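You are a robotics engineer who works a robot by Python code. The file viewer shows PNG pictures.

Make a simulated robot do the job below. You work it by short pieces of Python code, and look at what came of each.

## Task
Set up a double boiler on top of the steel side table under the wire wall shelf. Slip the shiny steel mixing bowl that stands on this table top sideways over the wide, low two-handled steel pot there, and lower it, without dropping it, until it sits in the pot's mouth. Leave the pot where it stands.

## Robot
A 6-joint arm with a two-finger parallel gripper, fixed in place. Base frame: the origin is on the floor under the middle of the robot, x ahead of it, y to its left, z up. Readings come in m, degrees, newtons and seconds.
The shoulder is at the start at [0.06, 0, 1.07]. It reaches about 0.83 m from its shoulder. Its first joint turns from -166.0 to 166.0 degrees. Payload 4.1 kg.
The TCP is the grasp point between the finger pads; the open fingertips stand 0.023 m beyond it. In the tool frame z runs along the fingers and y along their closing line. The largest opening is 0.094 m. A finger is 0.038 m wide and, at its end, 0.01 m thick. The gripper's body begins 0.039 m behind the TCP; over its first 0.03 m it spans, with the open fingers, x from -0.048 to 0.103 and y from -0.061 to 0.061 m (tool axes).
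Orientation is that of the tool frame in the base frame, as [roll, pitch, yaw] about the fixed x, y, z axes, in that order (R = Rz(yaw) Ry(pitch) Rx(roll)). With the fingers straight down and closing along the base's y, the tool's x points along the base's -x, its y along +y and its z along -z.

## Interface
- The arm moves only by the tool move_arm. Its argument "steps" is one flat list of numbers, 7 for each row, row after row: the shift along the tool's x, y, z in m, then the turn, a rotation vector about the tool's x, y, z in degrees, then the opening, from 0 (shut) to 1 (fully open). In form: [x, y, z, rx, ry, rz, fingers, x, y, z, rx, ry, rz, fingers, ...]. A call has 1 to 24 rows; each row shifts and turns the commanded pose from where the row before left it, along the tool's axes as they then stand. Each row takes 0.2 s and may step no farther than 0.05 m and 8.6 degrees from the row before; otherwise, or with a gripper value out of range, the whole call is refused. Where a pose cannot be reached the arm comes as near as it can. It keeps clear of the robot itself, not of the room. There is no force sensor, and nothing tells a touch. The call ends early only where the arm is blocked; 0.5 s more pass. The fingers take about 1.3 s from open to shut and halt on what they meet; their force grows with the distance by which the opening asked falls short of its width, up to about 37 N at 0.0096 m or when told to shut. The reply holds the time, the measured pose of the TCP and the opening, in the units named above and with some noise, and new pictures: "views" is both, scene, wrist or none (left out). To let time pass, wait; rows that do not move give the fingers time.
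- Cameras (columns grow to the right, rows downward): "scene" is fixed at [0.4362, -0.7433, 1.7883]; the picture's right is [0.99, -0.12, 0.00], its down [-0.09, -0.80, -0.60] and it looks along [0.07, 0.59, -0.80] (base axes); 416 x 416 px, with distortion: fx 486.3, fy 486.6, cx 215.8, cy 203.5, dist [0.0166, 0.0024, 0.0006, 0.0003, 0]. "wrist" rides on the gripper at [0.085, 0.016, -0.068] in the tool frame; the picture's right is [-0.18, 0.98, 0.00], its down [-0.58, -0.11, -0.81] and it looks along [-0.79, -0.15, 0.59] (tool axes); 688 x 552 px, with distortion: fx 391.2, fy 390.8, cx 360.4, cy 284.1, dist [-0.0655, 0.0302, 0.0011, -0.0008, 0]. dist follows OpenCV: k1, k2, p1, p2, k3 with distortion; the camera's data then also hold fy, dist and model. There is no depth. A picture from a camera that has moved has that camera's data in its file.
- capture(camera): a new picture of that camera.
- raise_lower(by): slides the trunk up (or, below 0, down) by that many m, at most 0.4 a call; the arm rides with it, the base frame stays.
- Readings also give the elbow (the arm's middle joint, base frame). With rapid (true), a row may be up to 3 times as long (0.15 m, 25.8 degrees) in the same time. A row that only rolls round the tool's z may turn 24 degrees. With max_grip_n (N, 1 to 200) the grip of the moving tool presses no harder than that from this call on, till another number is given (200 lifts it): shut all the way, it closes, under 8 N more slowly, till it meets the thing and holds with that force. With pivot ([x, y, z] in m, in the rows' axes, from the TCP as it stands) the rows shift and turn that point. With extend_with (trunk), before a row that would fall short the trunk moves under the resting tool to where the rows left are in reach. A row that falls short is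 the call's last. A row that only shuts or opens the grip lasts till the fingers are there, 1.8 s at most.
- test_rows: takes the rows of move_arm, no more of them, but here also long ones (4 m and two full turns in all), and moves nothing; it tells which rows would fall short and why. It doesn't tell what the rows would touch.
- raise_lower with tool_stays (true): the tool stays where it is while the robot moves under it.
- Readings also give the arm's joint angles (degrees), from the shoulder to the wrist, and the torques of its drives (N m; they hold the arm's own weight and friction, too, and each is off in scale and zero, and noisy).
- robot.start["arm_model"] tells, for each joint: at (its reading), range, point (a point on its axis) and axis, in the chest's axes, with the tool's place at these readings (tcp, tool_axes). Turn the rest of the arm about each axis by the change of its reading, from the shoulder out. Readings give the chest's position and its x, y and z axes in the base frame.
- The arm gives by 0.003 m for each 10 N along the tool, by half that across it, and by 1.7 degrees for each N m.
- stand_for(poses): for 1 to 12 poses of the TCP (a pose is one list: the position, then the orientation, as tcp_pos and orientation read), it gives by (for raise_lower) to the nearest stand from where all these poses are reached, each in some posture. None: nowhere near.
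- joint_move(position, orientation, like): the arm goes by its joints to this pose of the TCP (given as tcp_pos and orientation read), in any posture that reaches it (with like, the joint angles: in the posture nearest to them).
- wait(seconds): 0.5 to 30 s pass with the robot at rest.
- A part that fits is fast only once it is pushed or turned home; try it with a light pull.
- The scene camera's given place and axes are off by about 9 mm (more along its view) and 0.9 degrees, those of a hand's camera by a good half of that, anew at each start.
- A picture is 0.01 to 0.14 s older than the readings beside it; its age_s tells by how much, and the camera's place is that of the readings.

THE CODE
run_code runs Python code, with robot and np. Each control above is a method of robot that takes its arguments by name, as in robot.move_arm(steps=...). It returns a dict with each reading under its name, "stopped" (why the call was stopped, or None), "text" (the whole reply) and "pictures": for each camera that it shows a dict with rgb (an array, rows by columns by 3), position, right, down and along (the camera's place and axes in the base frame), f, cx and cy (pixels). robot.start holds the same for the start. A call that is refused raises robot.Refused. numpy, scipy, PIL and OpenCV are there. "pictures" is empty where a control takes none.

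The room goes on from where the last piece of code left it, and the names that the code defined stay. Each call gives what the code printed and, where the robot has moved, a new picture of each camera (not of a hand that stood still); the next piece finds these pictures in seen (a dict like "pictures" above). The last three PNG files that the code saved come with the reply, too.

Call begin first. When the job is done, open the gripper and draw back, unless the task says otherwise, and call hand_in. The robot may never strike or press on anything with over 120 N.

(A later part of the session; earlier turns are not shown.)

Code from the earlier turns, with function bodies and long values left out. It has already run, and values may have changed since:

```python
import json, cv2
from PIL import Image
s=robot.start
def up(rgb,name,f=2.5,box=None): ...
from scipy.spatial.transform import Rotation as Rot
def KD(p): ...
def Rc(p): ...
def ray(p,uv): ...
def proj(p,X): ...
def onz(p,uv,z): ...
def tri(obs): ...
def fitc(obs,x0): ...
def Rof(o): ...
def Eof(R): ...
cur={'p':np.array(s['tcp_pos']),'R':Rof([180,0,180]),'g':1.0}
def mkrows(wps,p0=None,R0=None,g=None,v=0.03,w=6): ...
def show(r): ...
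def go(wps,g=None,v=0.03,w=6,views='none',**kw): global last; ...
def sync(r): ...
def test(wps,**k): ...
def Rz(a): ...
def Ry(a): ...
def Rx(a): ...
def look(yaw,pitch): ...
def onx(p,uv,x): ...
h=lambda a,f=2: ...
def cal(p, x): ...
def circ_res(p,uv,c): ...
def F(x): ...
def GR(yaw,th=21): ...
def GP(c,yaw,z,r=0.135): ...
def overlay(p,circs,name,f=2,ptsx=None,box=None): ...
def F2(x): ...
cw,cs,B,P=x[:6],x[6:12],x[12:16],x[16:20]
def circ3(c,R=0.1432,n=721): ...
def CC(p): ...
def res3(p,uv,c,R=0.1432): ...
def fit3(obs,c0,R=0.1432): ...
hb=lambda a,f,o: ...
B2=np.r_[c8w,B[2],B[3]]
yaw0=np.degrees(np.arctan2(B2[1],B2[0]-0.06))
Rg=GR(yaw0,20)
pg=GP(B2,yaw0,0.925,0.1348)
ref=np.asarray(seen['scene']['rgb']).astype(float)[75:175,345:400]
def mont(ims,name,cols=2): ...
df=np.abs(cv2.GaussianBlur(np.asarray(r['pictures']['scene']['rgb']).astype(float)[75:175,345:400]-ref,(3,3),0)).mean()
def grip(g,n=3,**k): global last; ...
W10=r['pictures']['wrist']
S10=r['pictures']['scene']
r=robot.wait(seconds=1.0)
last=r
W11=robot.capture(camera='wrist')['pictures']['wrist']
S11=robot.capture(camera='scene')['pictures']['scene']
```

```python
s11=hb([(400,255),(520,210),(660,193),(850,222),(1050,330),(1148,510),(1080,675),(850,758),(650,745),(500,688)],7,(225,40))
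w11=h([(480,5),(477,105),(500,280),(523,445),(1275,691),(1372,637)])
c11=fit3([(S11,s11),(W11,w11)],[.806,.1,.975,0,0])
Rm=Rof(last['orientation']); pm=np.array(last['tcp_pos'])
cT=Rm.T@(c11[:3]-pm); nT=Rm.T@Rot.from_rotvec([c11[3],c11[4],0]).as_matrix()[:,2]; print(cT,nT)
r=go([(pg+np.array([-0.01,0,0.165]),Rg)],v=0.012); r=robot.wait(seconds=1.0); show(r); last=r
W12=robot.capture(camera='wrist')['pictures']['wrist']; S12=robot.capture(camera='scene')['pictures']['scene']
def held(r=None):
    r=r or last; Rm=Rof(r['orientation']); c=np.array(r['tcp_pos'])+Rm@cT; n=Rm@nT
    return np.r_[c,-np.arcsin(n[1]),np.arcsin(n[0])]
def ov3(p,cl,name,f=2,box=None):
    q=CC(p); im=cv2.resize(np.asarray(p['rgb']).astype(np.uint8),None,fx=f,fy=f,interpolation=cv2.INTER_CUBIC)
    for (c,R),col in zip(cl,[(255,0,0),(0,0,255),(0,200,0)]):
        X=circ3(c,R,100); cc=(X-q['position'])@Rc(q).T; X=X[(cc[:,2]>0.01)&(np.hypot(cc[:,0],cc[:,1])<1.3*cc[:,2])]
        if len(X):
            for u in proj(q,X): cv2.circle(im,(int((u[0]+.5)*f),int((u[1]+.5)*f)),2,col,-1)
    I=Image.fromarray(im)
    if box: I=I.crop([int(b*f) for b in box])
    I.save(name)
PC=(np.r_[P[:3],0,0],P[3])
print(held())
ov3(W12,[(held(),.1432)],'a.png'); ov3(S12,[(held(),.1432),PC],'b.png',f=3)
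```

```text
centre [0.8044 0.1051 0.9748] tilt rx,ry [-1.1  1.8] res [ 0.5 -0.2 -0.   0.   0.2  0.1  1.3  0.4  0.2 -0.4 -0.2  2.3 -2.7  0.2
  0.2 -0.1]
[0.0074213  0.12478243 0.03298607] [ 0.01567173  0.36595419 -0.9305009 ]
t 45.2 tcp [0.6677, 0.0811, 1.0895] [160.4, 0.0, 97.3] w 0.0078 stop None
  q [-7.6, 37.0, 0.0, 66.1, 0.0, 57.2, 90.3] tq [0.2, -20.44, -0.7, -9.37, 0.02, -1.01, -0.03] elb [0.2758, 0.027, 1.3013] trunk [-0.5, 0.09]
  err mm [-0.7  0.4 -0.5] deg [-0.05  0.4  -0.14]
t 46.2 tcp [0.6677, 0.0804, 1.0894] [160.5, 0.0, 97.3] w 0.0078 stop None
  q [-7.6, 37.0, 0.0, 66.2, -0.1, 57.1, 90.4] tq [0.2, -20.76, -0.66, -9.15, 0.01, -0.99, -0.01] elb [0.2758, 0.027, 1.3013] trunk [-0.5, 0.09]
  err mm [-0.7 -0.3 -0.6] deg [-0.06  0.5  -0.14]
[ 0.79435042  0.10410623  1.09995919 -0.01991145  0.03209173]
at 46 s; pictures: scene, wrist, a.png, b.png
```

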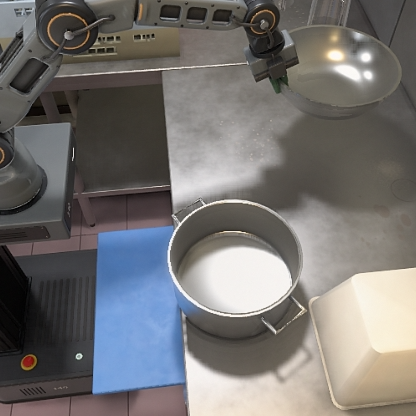

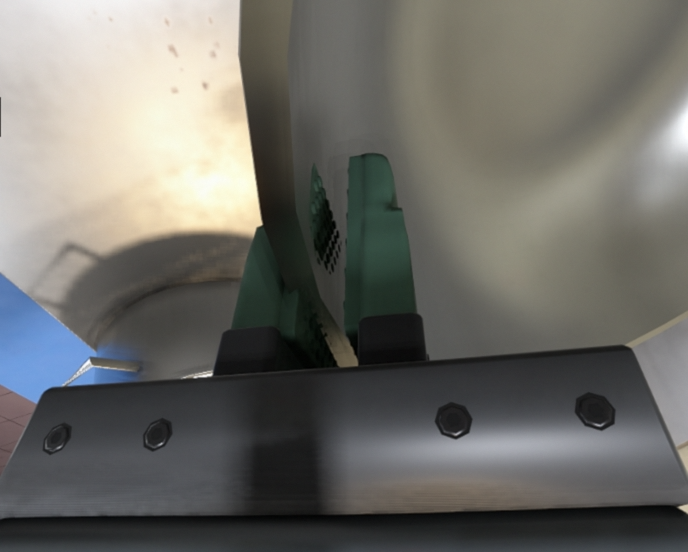

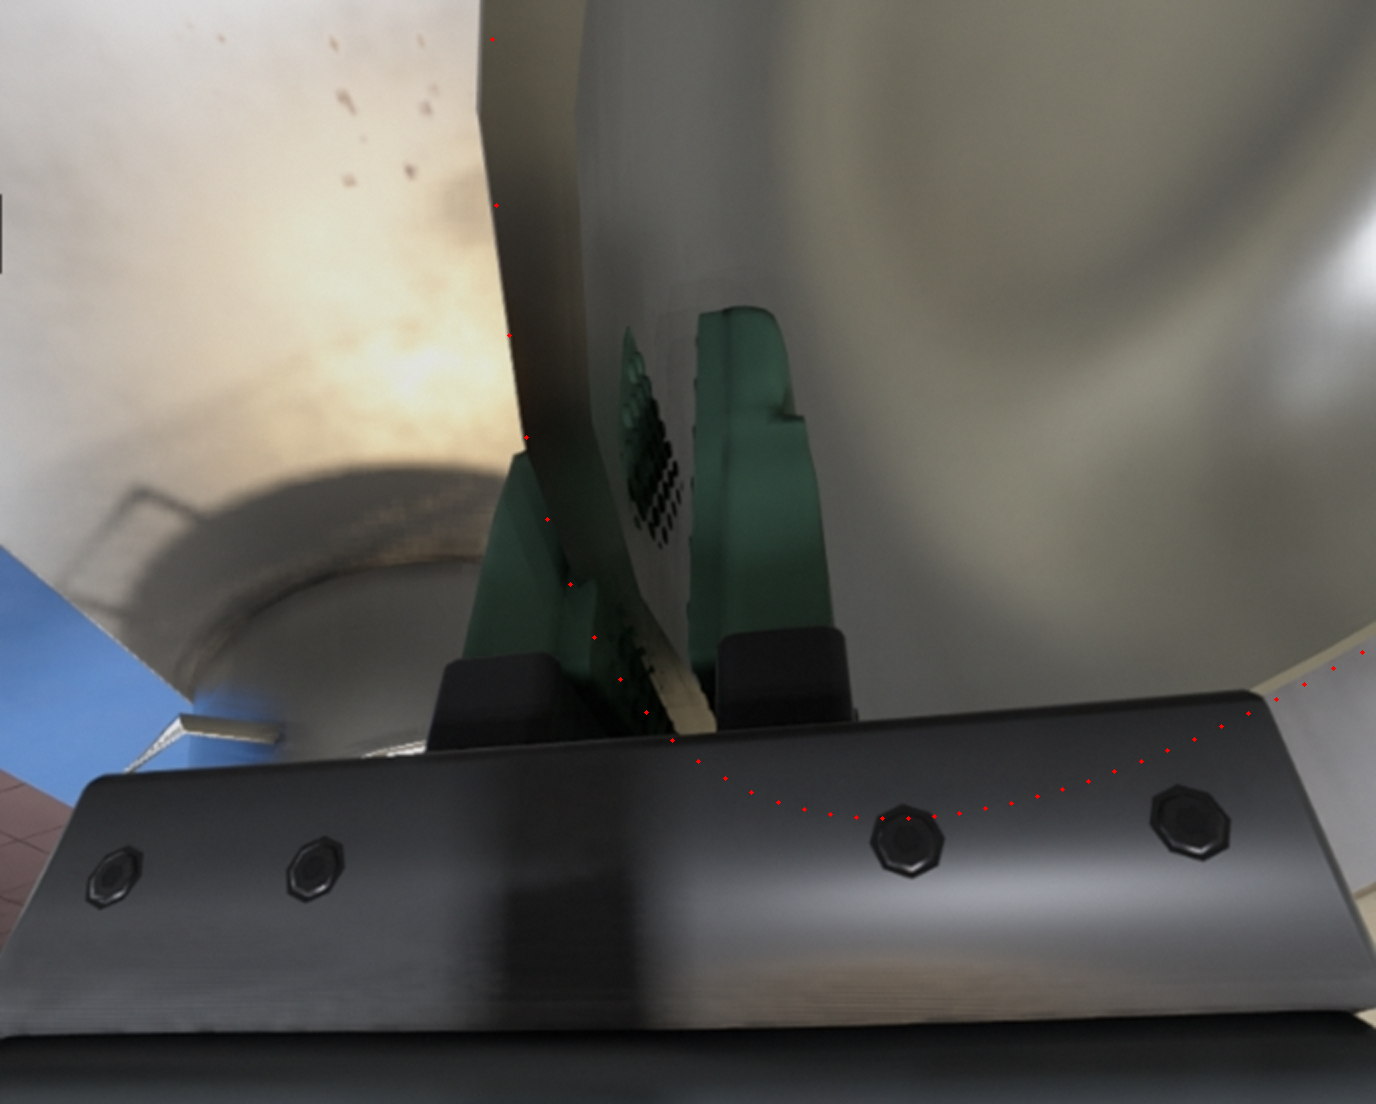

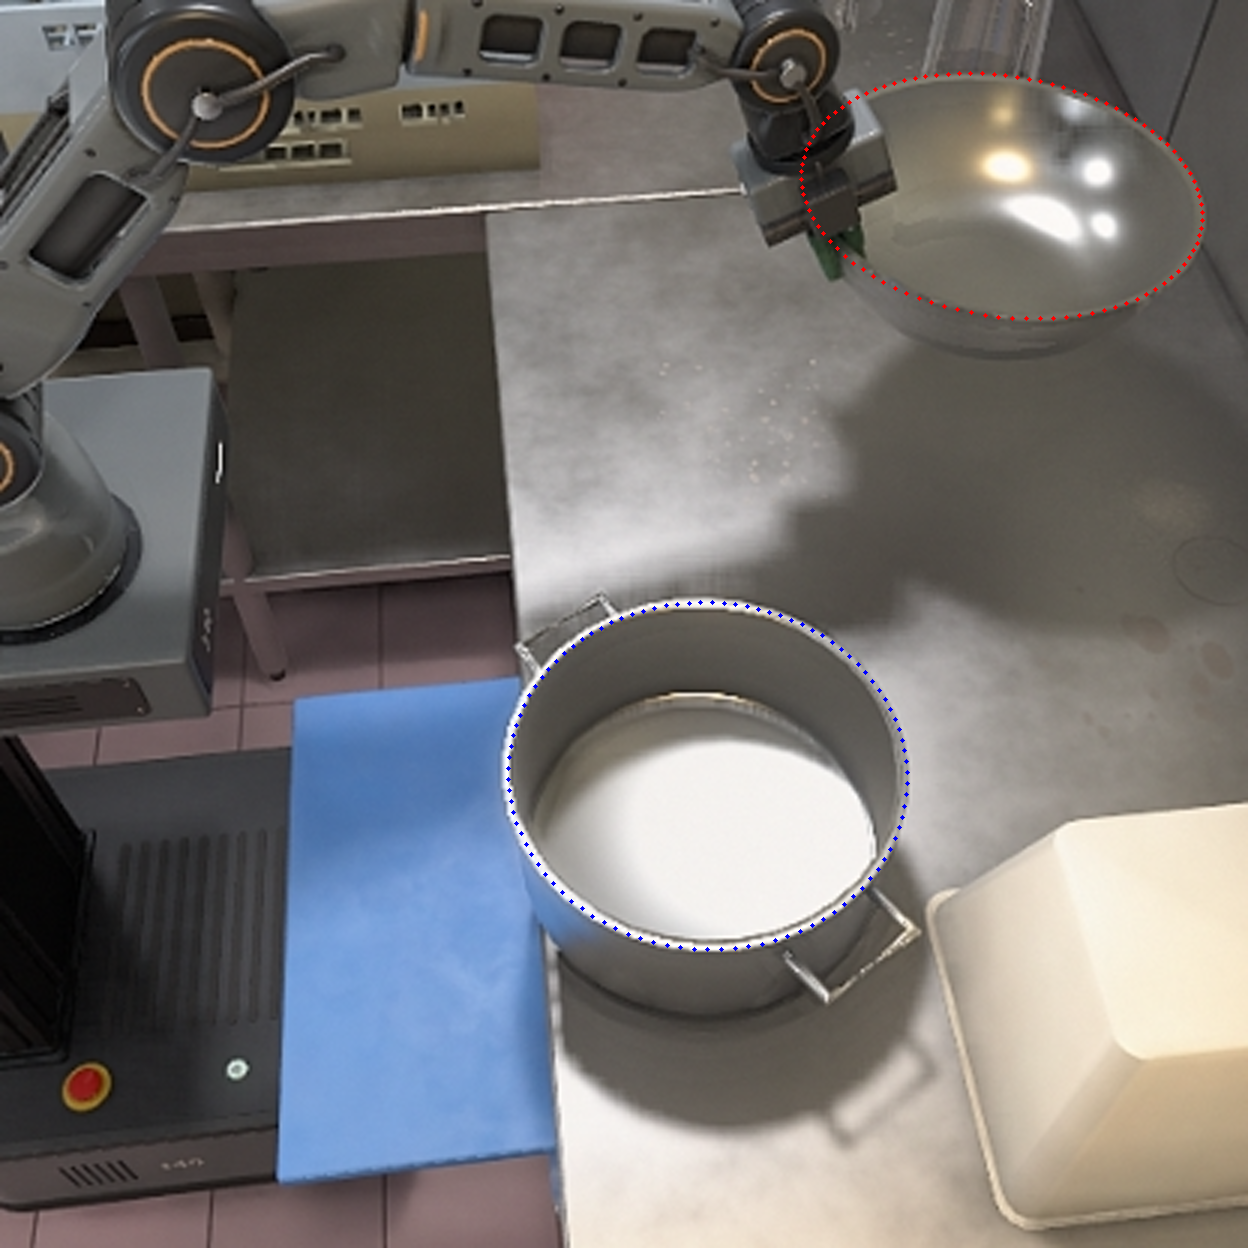

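```python
n=Rof(last['orientation'])@nT
ax=np.cross(n,[0,0,1]); Rlev=Rot.from_rotvec(ax).as_matrix()@Rg   # commanded frame that levels the bowl
def pose_for(c,yaw):
    R=Rz(yaw-yaw0)@Rlev
    Rs=Rz(yaw-yaw0)@Rot.from_rotvec(ax).as_matrix()@Rsag
    return (np.array(c)-Rs@cT+np.array([0.0006,0,0.0006]),R)
Rsag=Rof(last['orientation'])
yaw1=-15
wpA=pose_for([0.63,-0.10,1.10],-6); wpB=pose_for([P[0],P[1],1.10],yaw1); wpC=pose_for([P[0],P[1],1.0],yaw1)
print(wpA[0],wpB[0],wpC[0]); t=test([wpA,wpB,wpC])
if 'every row is in reach' in t['text']:
    r=go([wpA],v=0.016,w=2); r=robot.wait(seconds=0.8); show(r); last=r
    W13=robot.capture(camera='wrist')['pictures']['wrist']; S13=robot.capture(camera='scene')['pictures']['scene']
    print(held())
    ov3(W13,[(held(),.1432),PC],'a.png'); ov3(S13,[(held(),.1432),PC],'b.png',f=3)
```

```text
[ 0.50236717 -0.09347652  1.08551368] [ 0.40407878 -0.23899066  1.08551368] [ 0.40407878 -0.23899066  0.98551368]
every row is in reach
t 49.8 tcp [0.5003, -0.0932, 1.085] [158.6, -0.8, 83.8] w 0.0078 stop None
  q [13.2, 6.5, 0.0, 111.5, 5.2, 40.8, 79.7] tq [0.46, -12.32, -0.66, -8.99, 0.09, -0.92, -0.08] elb [0.1332, -0.0155, 1.3762] trunk [-0.5, 0.09]
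  err mm [-2.1  0.3 -0.5] deg [-0.03  0.58 -0.21]
t 50.6 tcp [0.5002, -0.0936, 1.0846] [158.4, -0.7, 84.0] w 0.0078 stop None
  q [13.2, 6.5, 0.0, 111.7, 5.1, 40.5, 79.6] tq [0.13, -12.85, -0.71, -8.65, 0.13, -1.0, 0.02] elb [0.1319, -0.0158, 1.3775] trunk [-0.5, 0.09]
  err mm [-2.2 -0.1 -0.9] deg [-0.15  0.39 -0.01]
[ 0.62841685 -0.09980205  1.09995533 -0.00367498 -0.00191096]
at 51 s; pictures: scene, wrist, a.png, b.png
```

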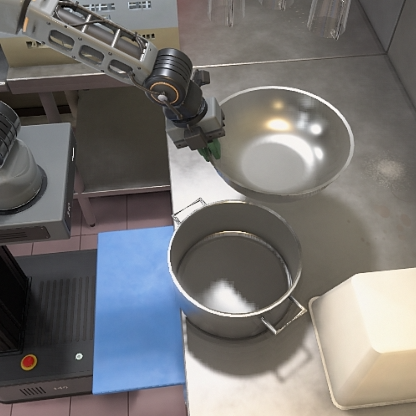

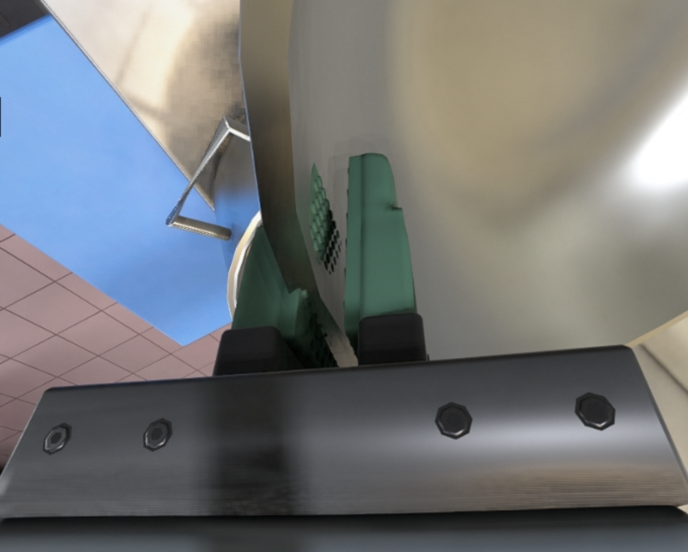

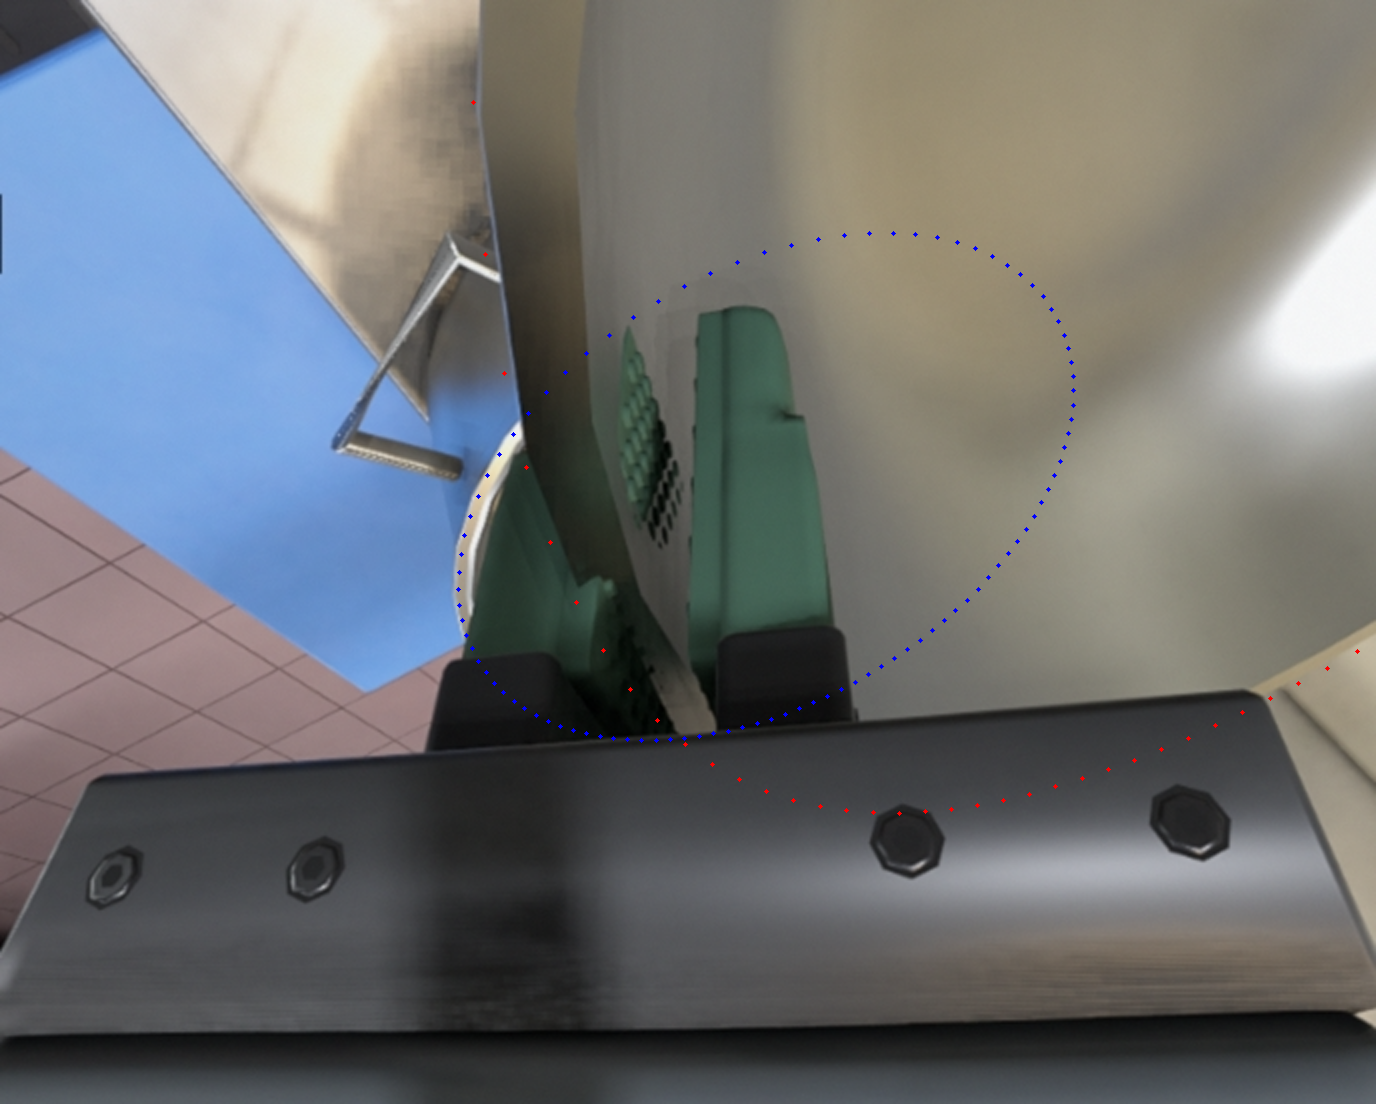

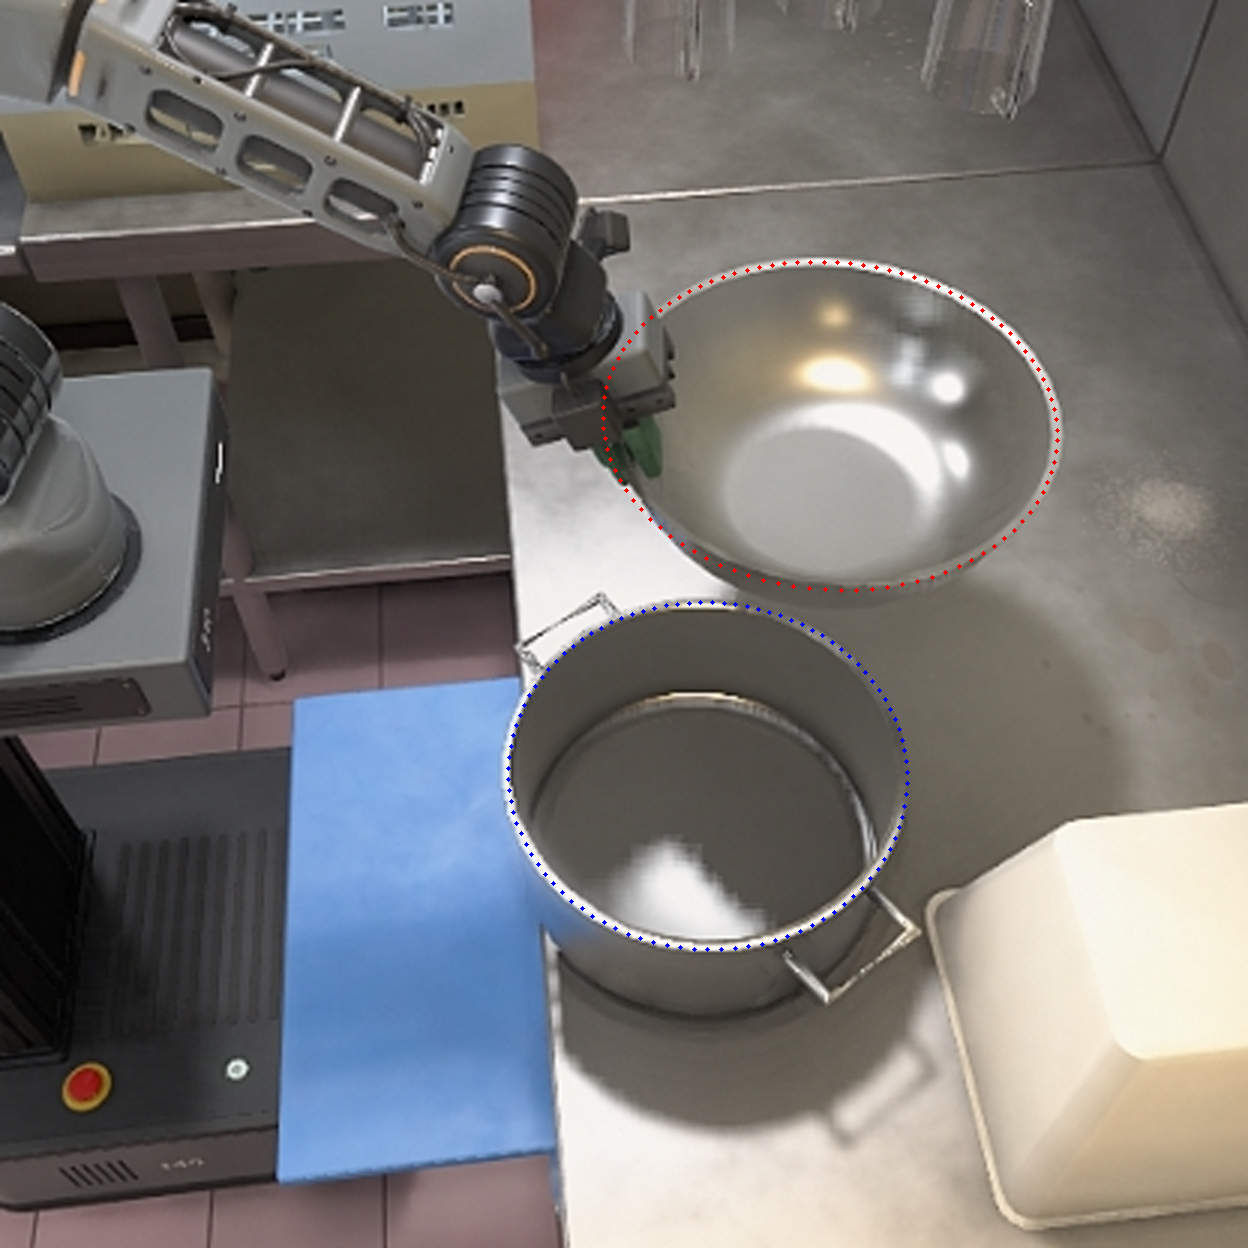

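```python
Pc=np.array([P[0]-0.001,P[1]])
r=go([pose_for([Pc[0],Pc[1],1.10],yaw1)],v=0.014,w=2); r=robot.wait(seconds=0.6); show(r); last=r
W14=robot.capture(camera='wrist')['pictures']['wrist']; S14=robot.capture(camera='scene')['pictures']['scene']
print(held())
ov3(S14,[(held(),.1432),PC],'b.png',f=5,box=(120,130,350,360))
```

```text
t 53.6 tcp [0.4014, -0.2375, 1.0862] [158.2, -1.1, 74.9] w 0.0078 stop None
  q [39.0, 1.4, 0.0, 117.6, 14.2, 42.1, 57.4] tq [-0.07, -11.81, -0.75, -8.26, 0.31, -0.79, 0.02] elb [0.0958, -0.0287, 1.3798] trunk [-0.5, 0.09]
  err mm [-1.7  1.5  0.7] deg [ 0.24  0.11 -0.11]
t 54.2 tcp [0.4015, -0.2374, 1.0862] [158.2, -1.1, 74.9] w 0.0078 stop None
  q [38.9, 1.4, 0.0, 117.6, 14.2, 42.1, 57.5] tq [0.36, -11.17, -0.7, -8.75, 0.39, -0.84, 0.0] elb [0.0958, -0.0287, 1.3798] trunk [-0.5, 0.09]
  err mm [-1.6  1.6  0.7] deg [ 0.24  0.11 -0.11]
[ 0.52703977 -0.26390039  1.10205266  0.00189981 -0.006494  ]
at 54 s; pictures: scene, wrist, b.png
```

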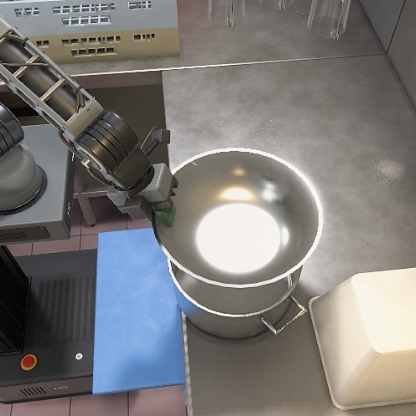

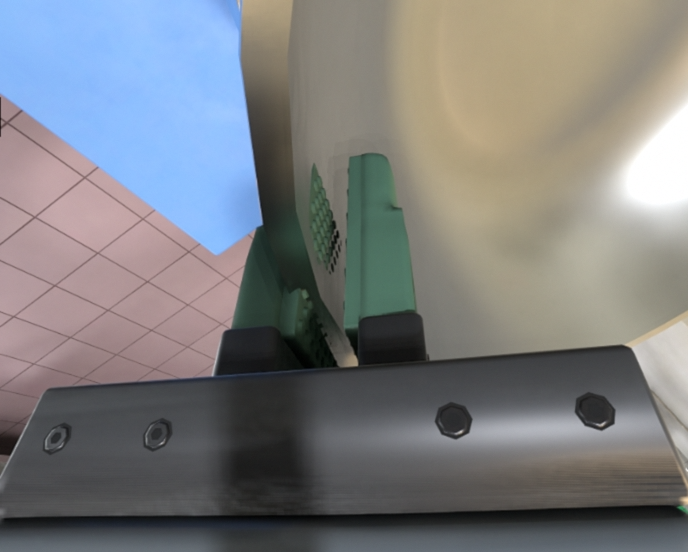

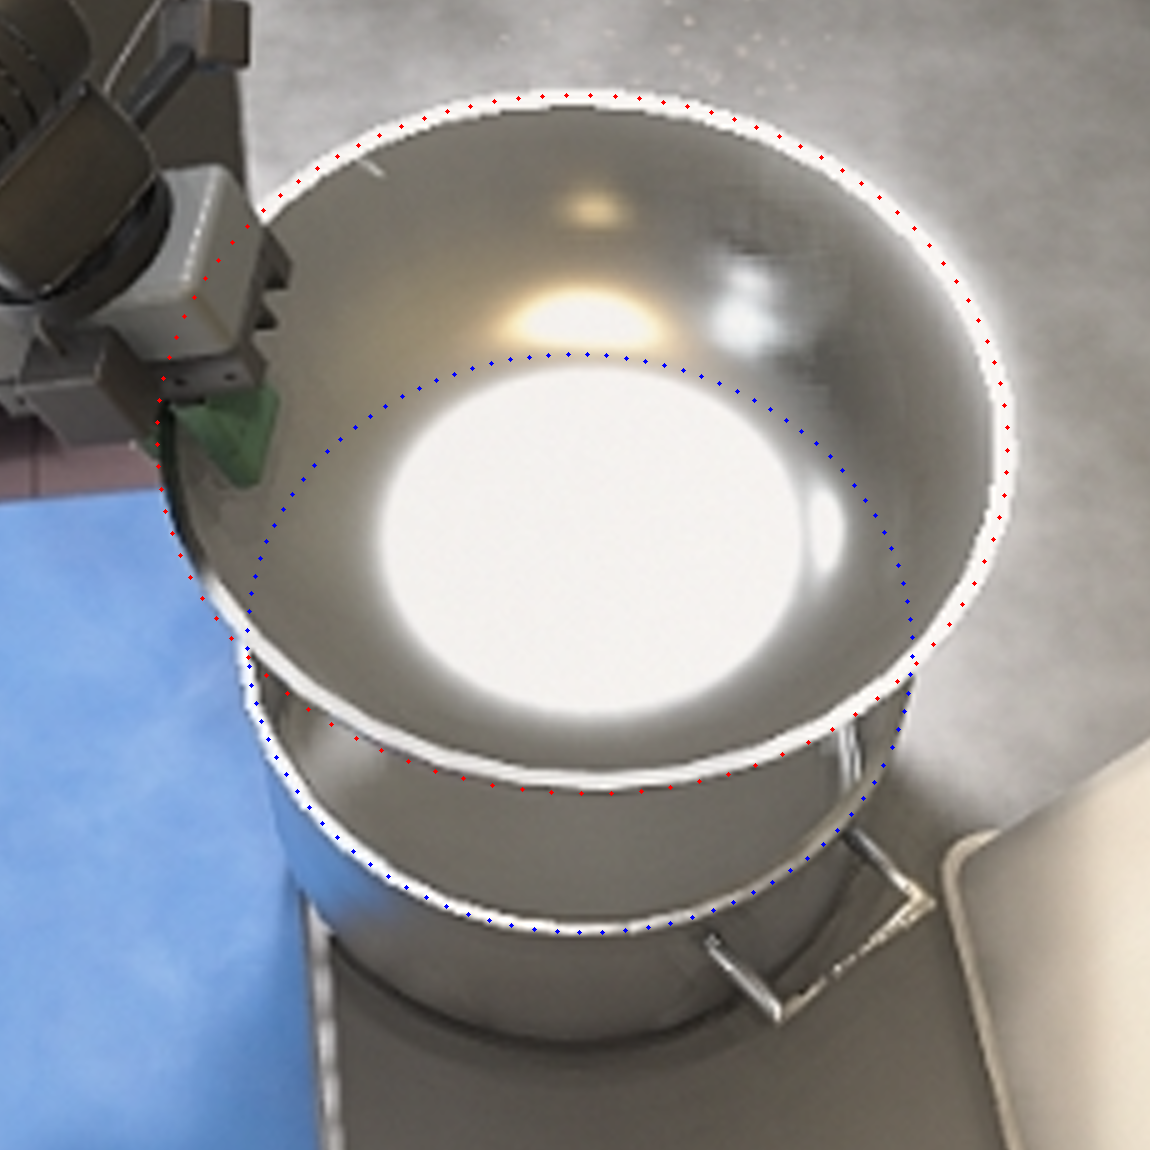

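```python
Pc=np.array([P[0]-0.002,P[1]-0.003])
r=go([pose_for([Pc[0],Pc[1],1.035],yaw1)],v=0.007,w=2); r=robot.wait(seconds=0.6); show(r); last=r
W15=robot.capture(camera='wrist')['pictures']['wrist']; S15=robot.capture(camera='scene')['pictures']['scene']
print(held())
ov3(S15,[(held(),.1432),PC],'b.png',f=5,box=(120,130,350,360))
ov3(W15,[(held(),.1432),PC],'a.png')
```

```text
t 57.1 tcp [0.4009, -0.2412, 1.0214] [158.2, -1.0, 74.9] w 0.0078 stop None
  q [39.4, 7.5, 0.0, 122.5, 18.6, 31.6, 51.5] tq [-0.16, -11.82, -0.8, -8.05, 0.31, -0.71, 0.01] elb [0.1205, -0.0503, 1.3738] trunk [-0.5, 0.09]
  err mm [-1.2  0.8  0.9] deg [ 0.15  0.14 -0.11]
t 57.7 tcp [0.4009, -0.2411, 1.0213] [158.2, -1.1, 74.9] w 0.0078 stop None
  q [39.4, 7.5, 0.0, 122.6, 18.6, 31.6, 51.5] tq [0.54, -12.36, -0.62, -7.82, 0.33, -0.76, -0.04] elb [0.1205, -0.0503, 1.3738] trunk [-0.5, 0.09]
  err mm [-1.2  0.9  0.8] deg [ 0.24  0.11 -0.11]
[ 0.52643977 -0.26760039  1.03715266  0.00189981 -0.006494  ]
at 58 s; pictures: scene, wrist, b.png, a.png
```

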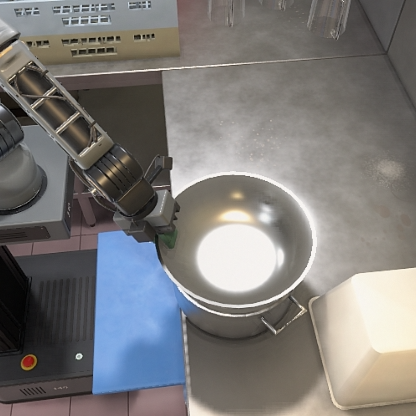

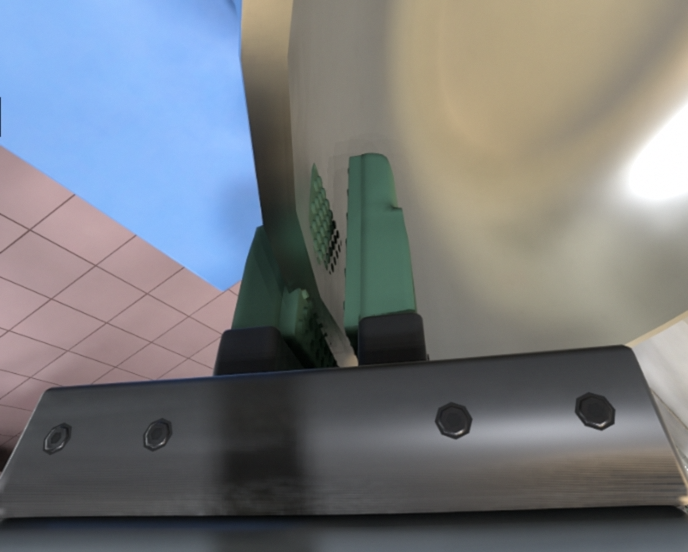

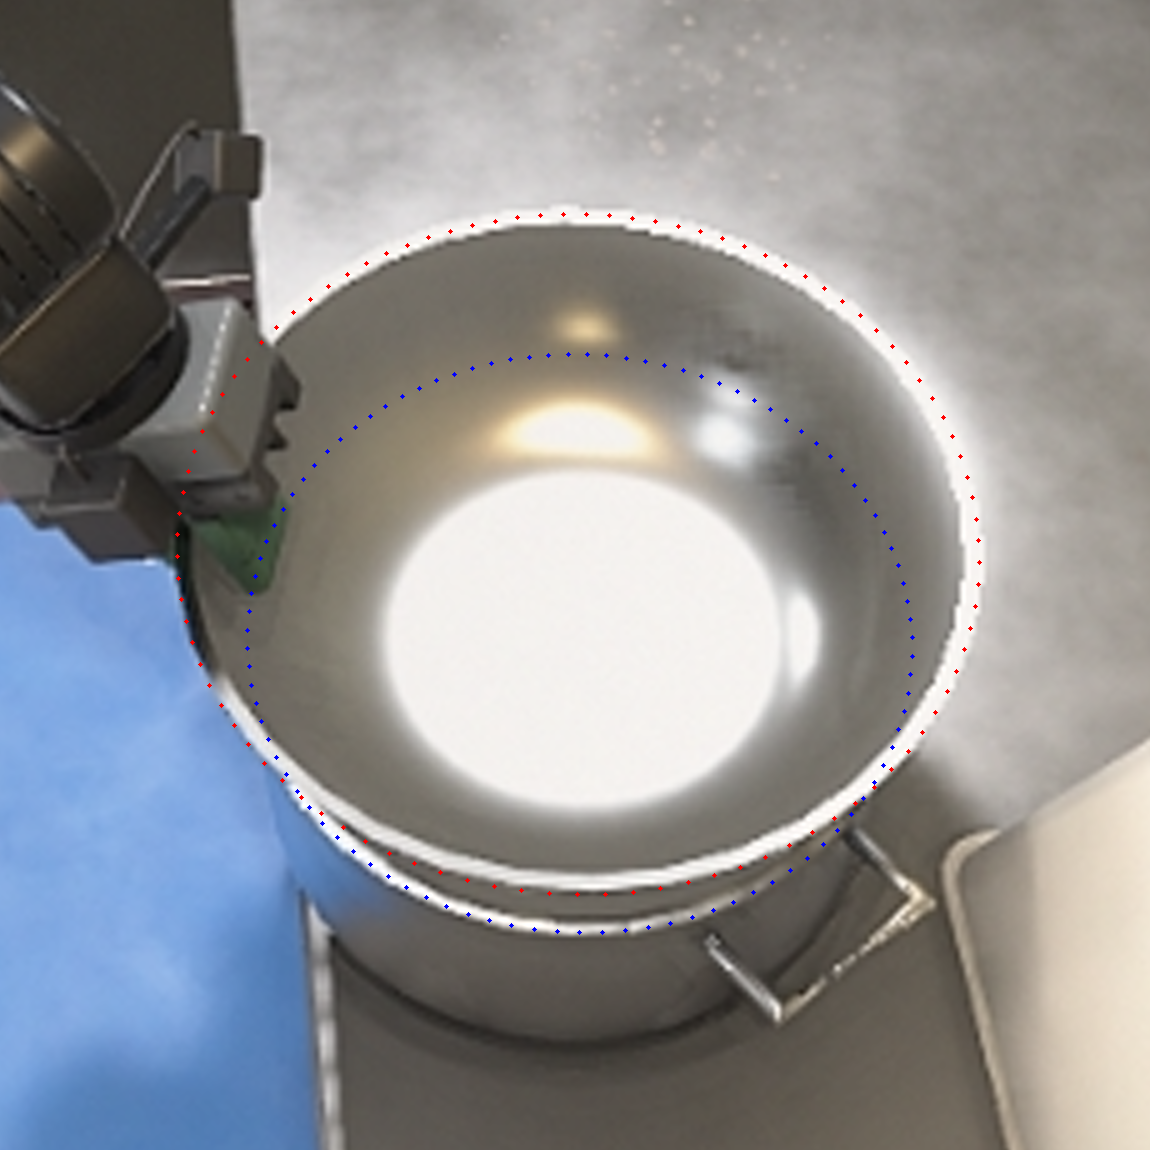

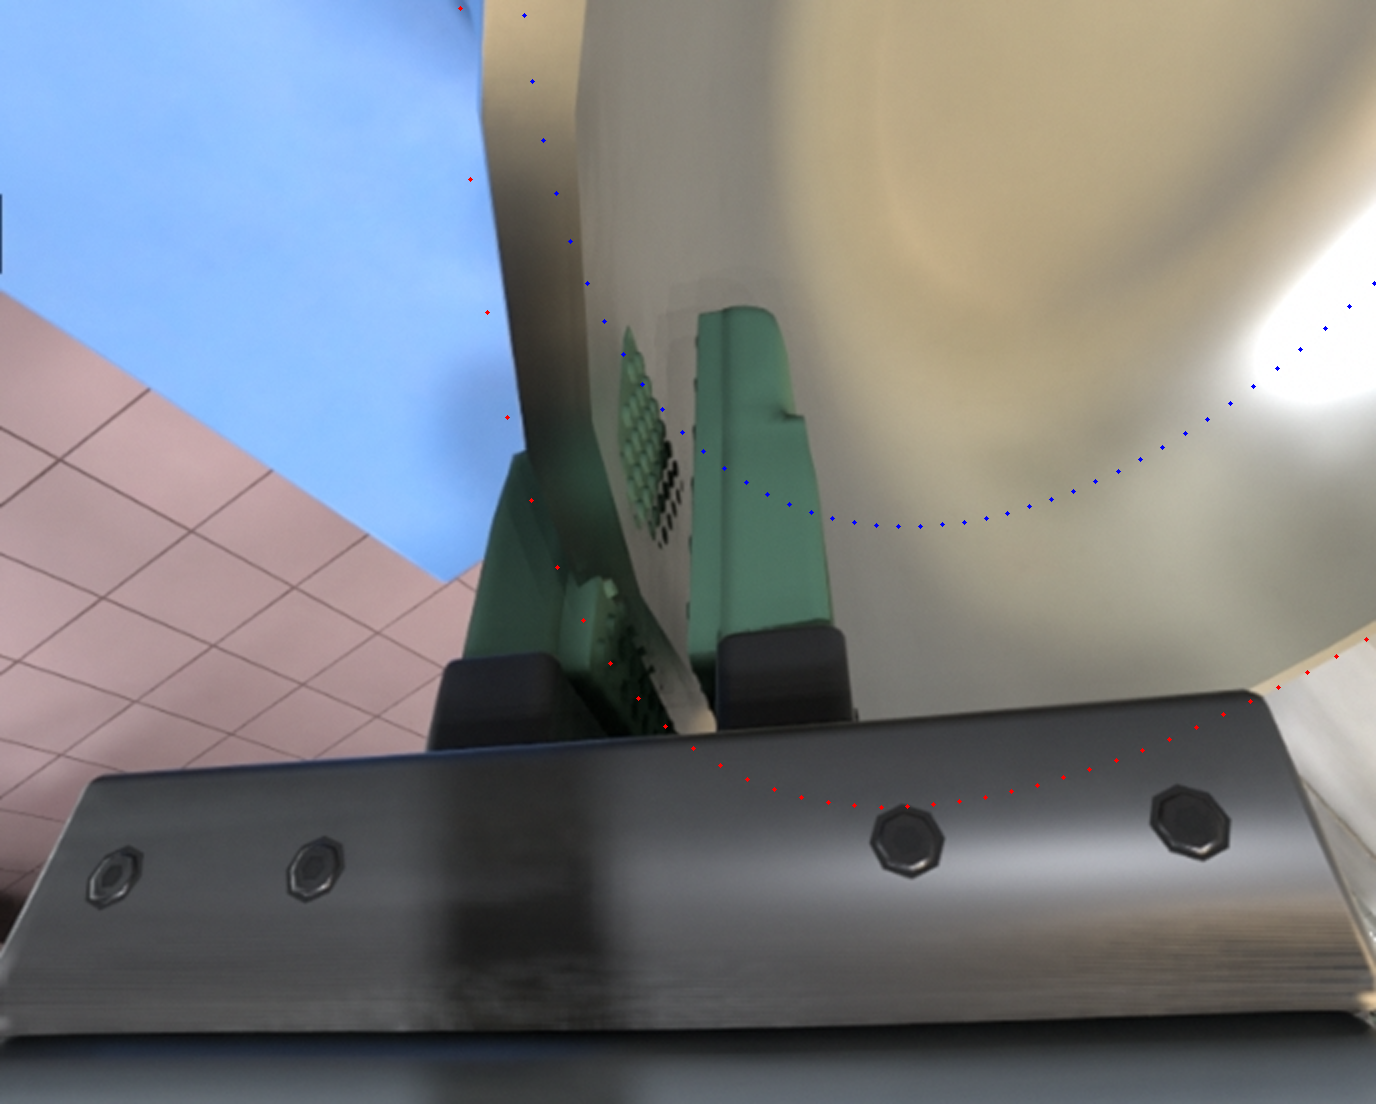

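```python
def avg(n=3):
    global last
    L=[]
    for i in range(n):
        last=robot.wait(seconds=0.5); L.append(last['joint torques'])
    return np.mean(L,0)
import io,contextlib
t0=avg(4); print(np.round(t0,2))
zc=1.035
while zc>1.004:
    zc-=0.003
    with contextlib.redirect_stdout(io.StringIO()) as f: r=go([pose_for([Pc[0],Pc[1],zc],yaw1)],v=0.002)
    if '!!' in f.getvalue(): print(f.getvalue()); break
    t=avg(2); print(round(zc,3),last['tcp_pos'],last['orientation'],last['grip_width'],np.round(t-t0,2))
    if t[5]-t0[5]>0.3 or t[3]-t0[3]>1.3: break
W16=robot.capture(camera='wrist')['pictures']['wrist']; S16=robot.capture(camera='scene')['pictures']['scene']
print(held())
ov3(S16,[(held(),.1432),PC],'b.png',f=5,box=(120,130,350,360))
ov3(W16,[(held(),.1432),PC],'a.png')
```

```text
[ 2.400e-01 -1.231e+01 -7.000e-01 -7.830e+00  3.300e-01 -7.400e-01
 -1.000e-02]
1.032 [0.4009, -0.242, 1.0184] [158.1, -1.0, 74.9] 0.0078 [ 0.01 -0.08 -0.1   0.02  0.01 -0.03 -0.02]
1.029 [0.4019, -0.2425, 1.0155] [158.1, -1.0, 74.9] 0.0078 [-0.1  -0.07 -0.02 -0.   -0.01  0.01  0.04]
1.026 [0.4013, -0.2424, 1.0125] [158.1, -1.0, 74.9] 0.0078 [ 0.1  -0.11 -0.03  0.07 -0.01 -0.01  0.02]
1.023 [0.3999, -0.2425, 1.0109] [158.0, -1.0, 74.9] 0.0078 [ 0.27  0.6  -0.04  0.96 -0.14  0.2  -0.04]
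1.02 [0.4011, -0.2401, 1.0065] [157.7, -1.0, 74.8] 0.0078 [ 0.66  1.03  0.03  2.08 -0.27  0.64 -0.01]
[ 0.52645844 -0.26677435  1.02345739 -0.00208488 -0.01445963]
at 68 s; pictures: scene, wrist, b.png, a.png
```

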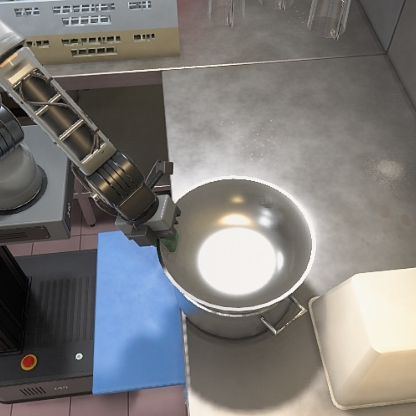

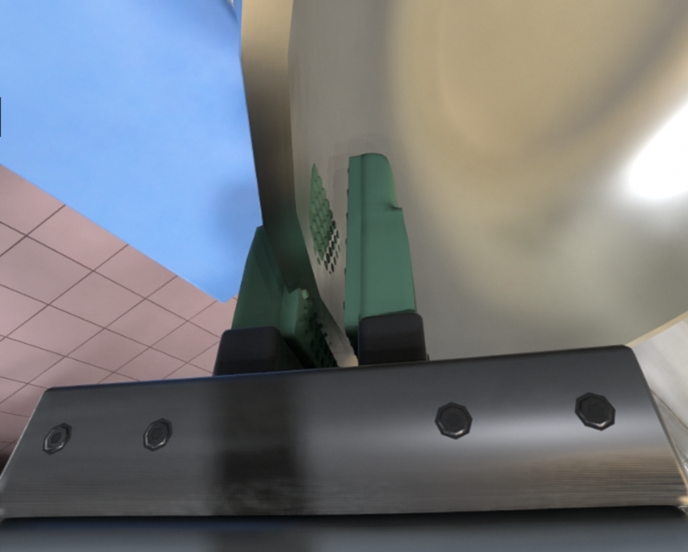

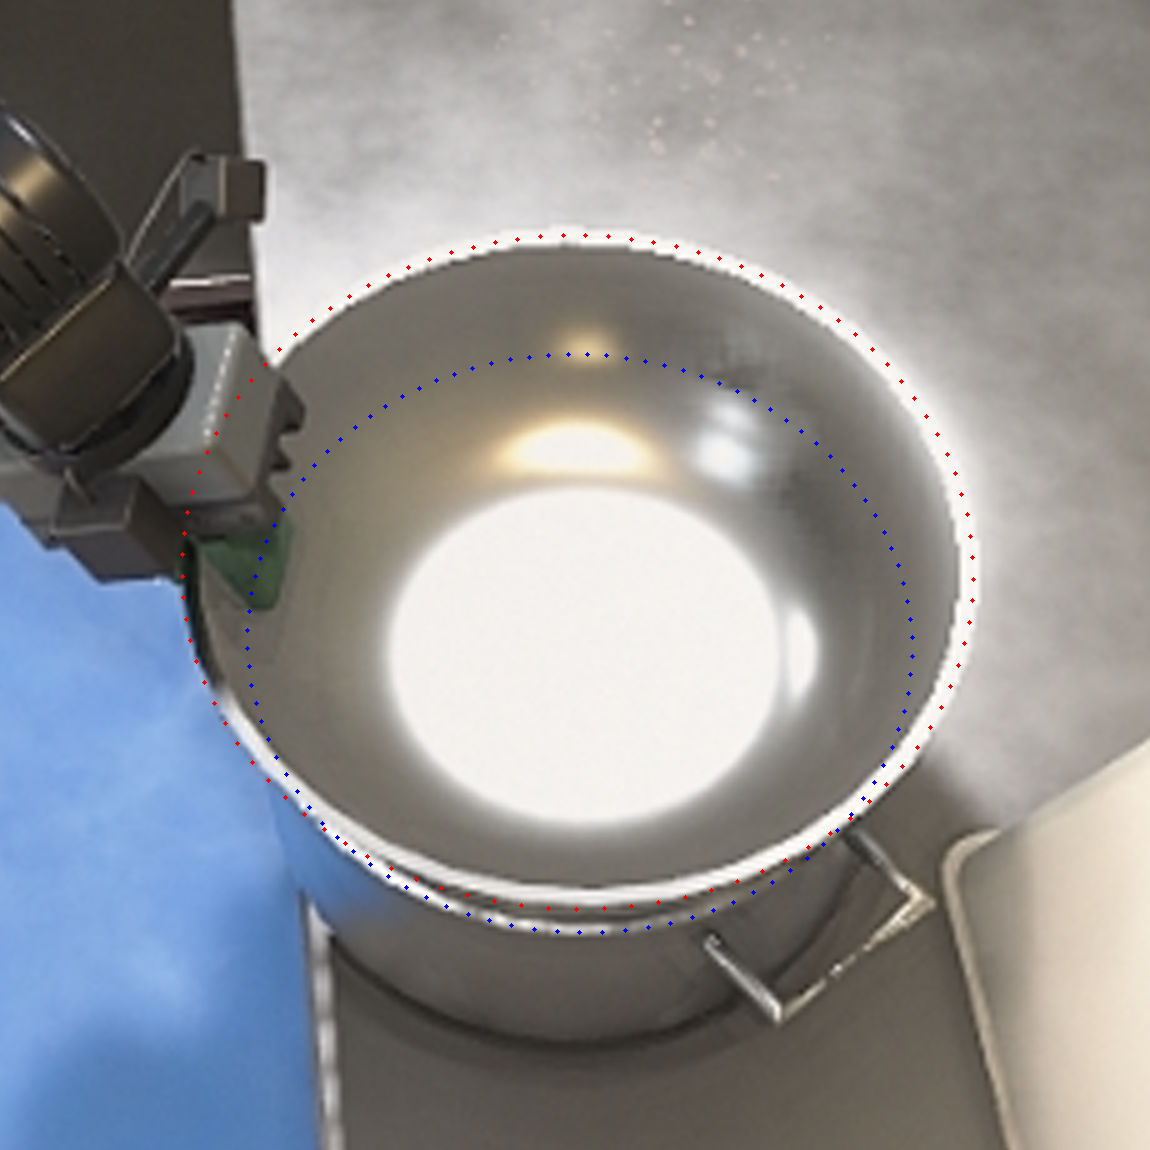

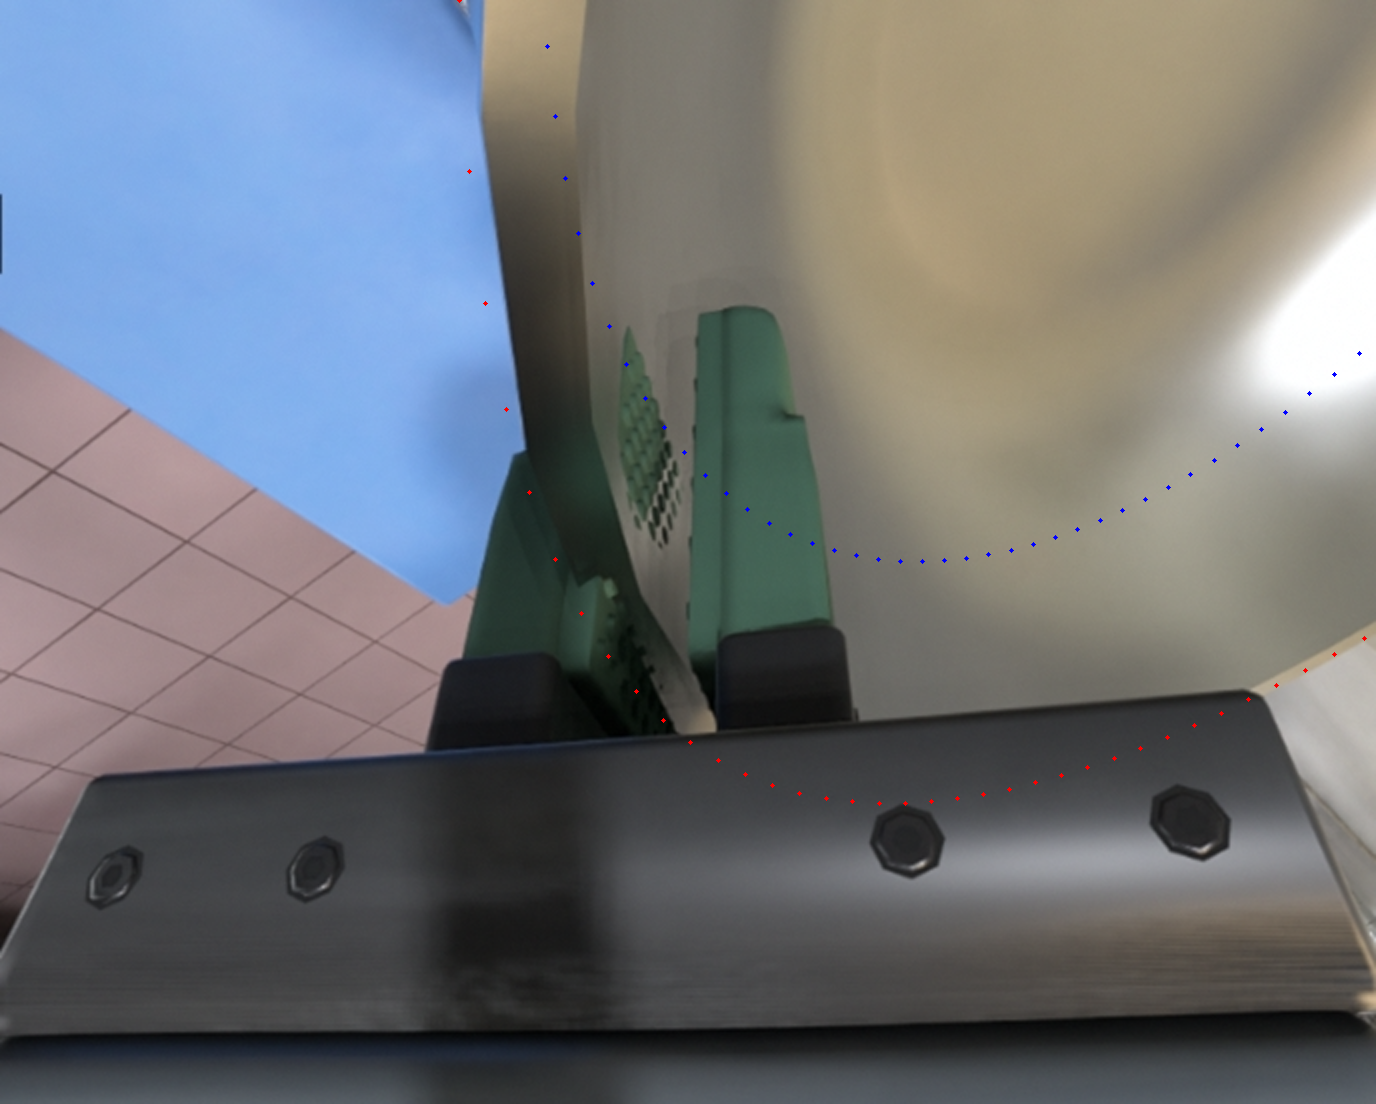

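```python
am=s['arm_model']
def jac(r,X):
    q=np.array(r['joint angles'])-np.array(am['at']); R=np.eye(3); t=np.array(r['chest position'],float); J=[]
    for i in range(7):
        a=np.array(am['axis'][i],float); p=np.array(am['point'][i],float)
        aw=R@a; pw_=R@p+t; J.append(np.cross(aw,X-pw_))
        if np.linalg.norm(a)>0:
            Ri=Rot.from_rotvec(aw*np.radians(q[i])).as_matrix(); R=Ri@R; t=Ri@(t-pw_)+pw_
    return np.array(J)
def force(t):
    X=held()[:3]; J=jac(last,X); w=np.array([1/.25,1/.3,0,1/.25,1/.06,1/.06,1/.04])
    Fo=np.linalg.lstsq(J*w[:,None],-(t-t0)*w,rcond=None)[0]; return np.round(Fo,2),np.round(-J@Fo-(t-t0),2)
t=avg(5); print(np.round(t-t0,2),force(t))
print(np.round(jac(last,held()[:3]),3))
```

```text
[ 0.77  1.1  -0.04  2.12 -0.31  0.63  0.  ] (array([ 3.98, -0.69,  1.75]), array([-0.03, -0.01,  0.04, -0.11,  0.  ,  0.02,  0.01]))
[[-0.267 -0.465 -0.   ]
 [-0.036  0.03  -0.529]
 [ 0.     0.    -0.   ]
 [-0.27   0.222 -0.445]
 [ 0.042 -0.044  0.065]
 [-0.074  0.164 -0.14 ]
 [-0.025 -0.121  0.001]]
at 70 s; pictures: scene, wrist
```

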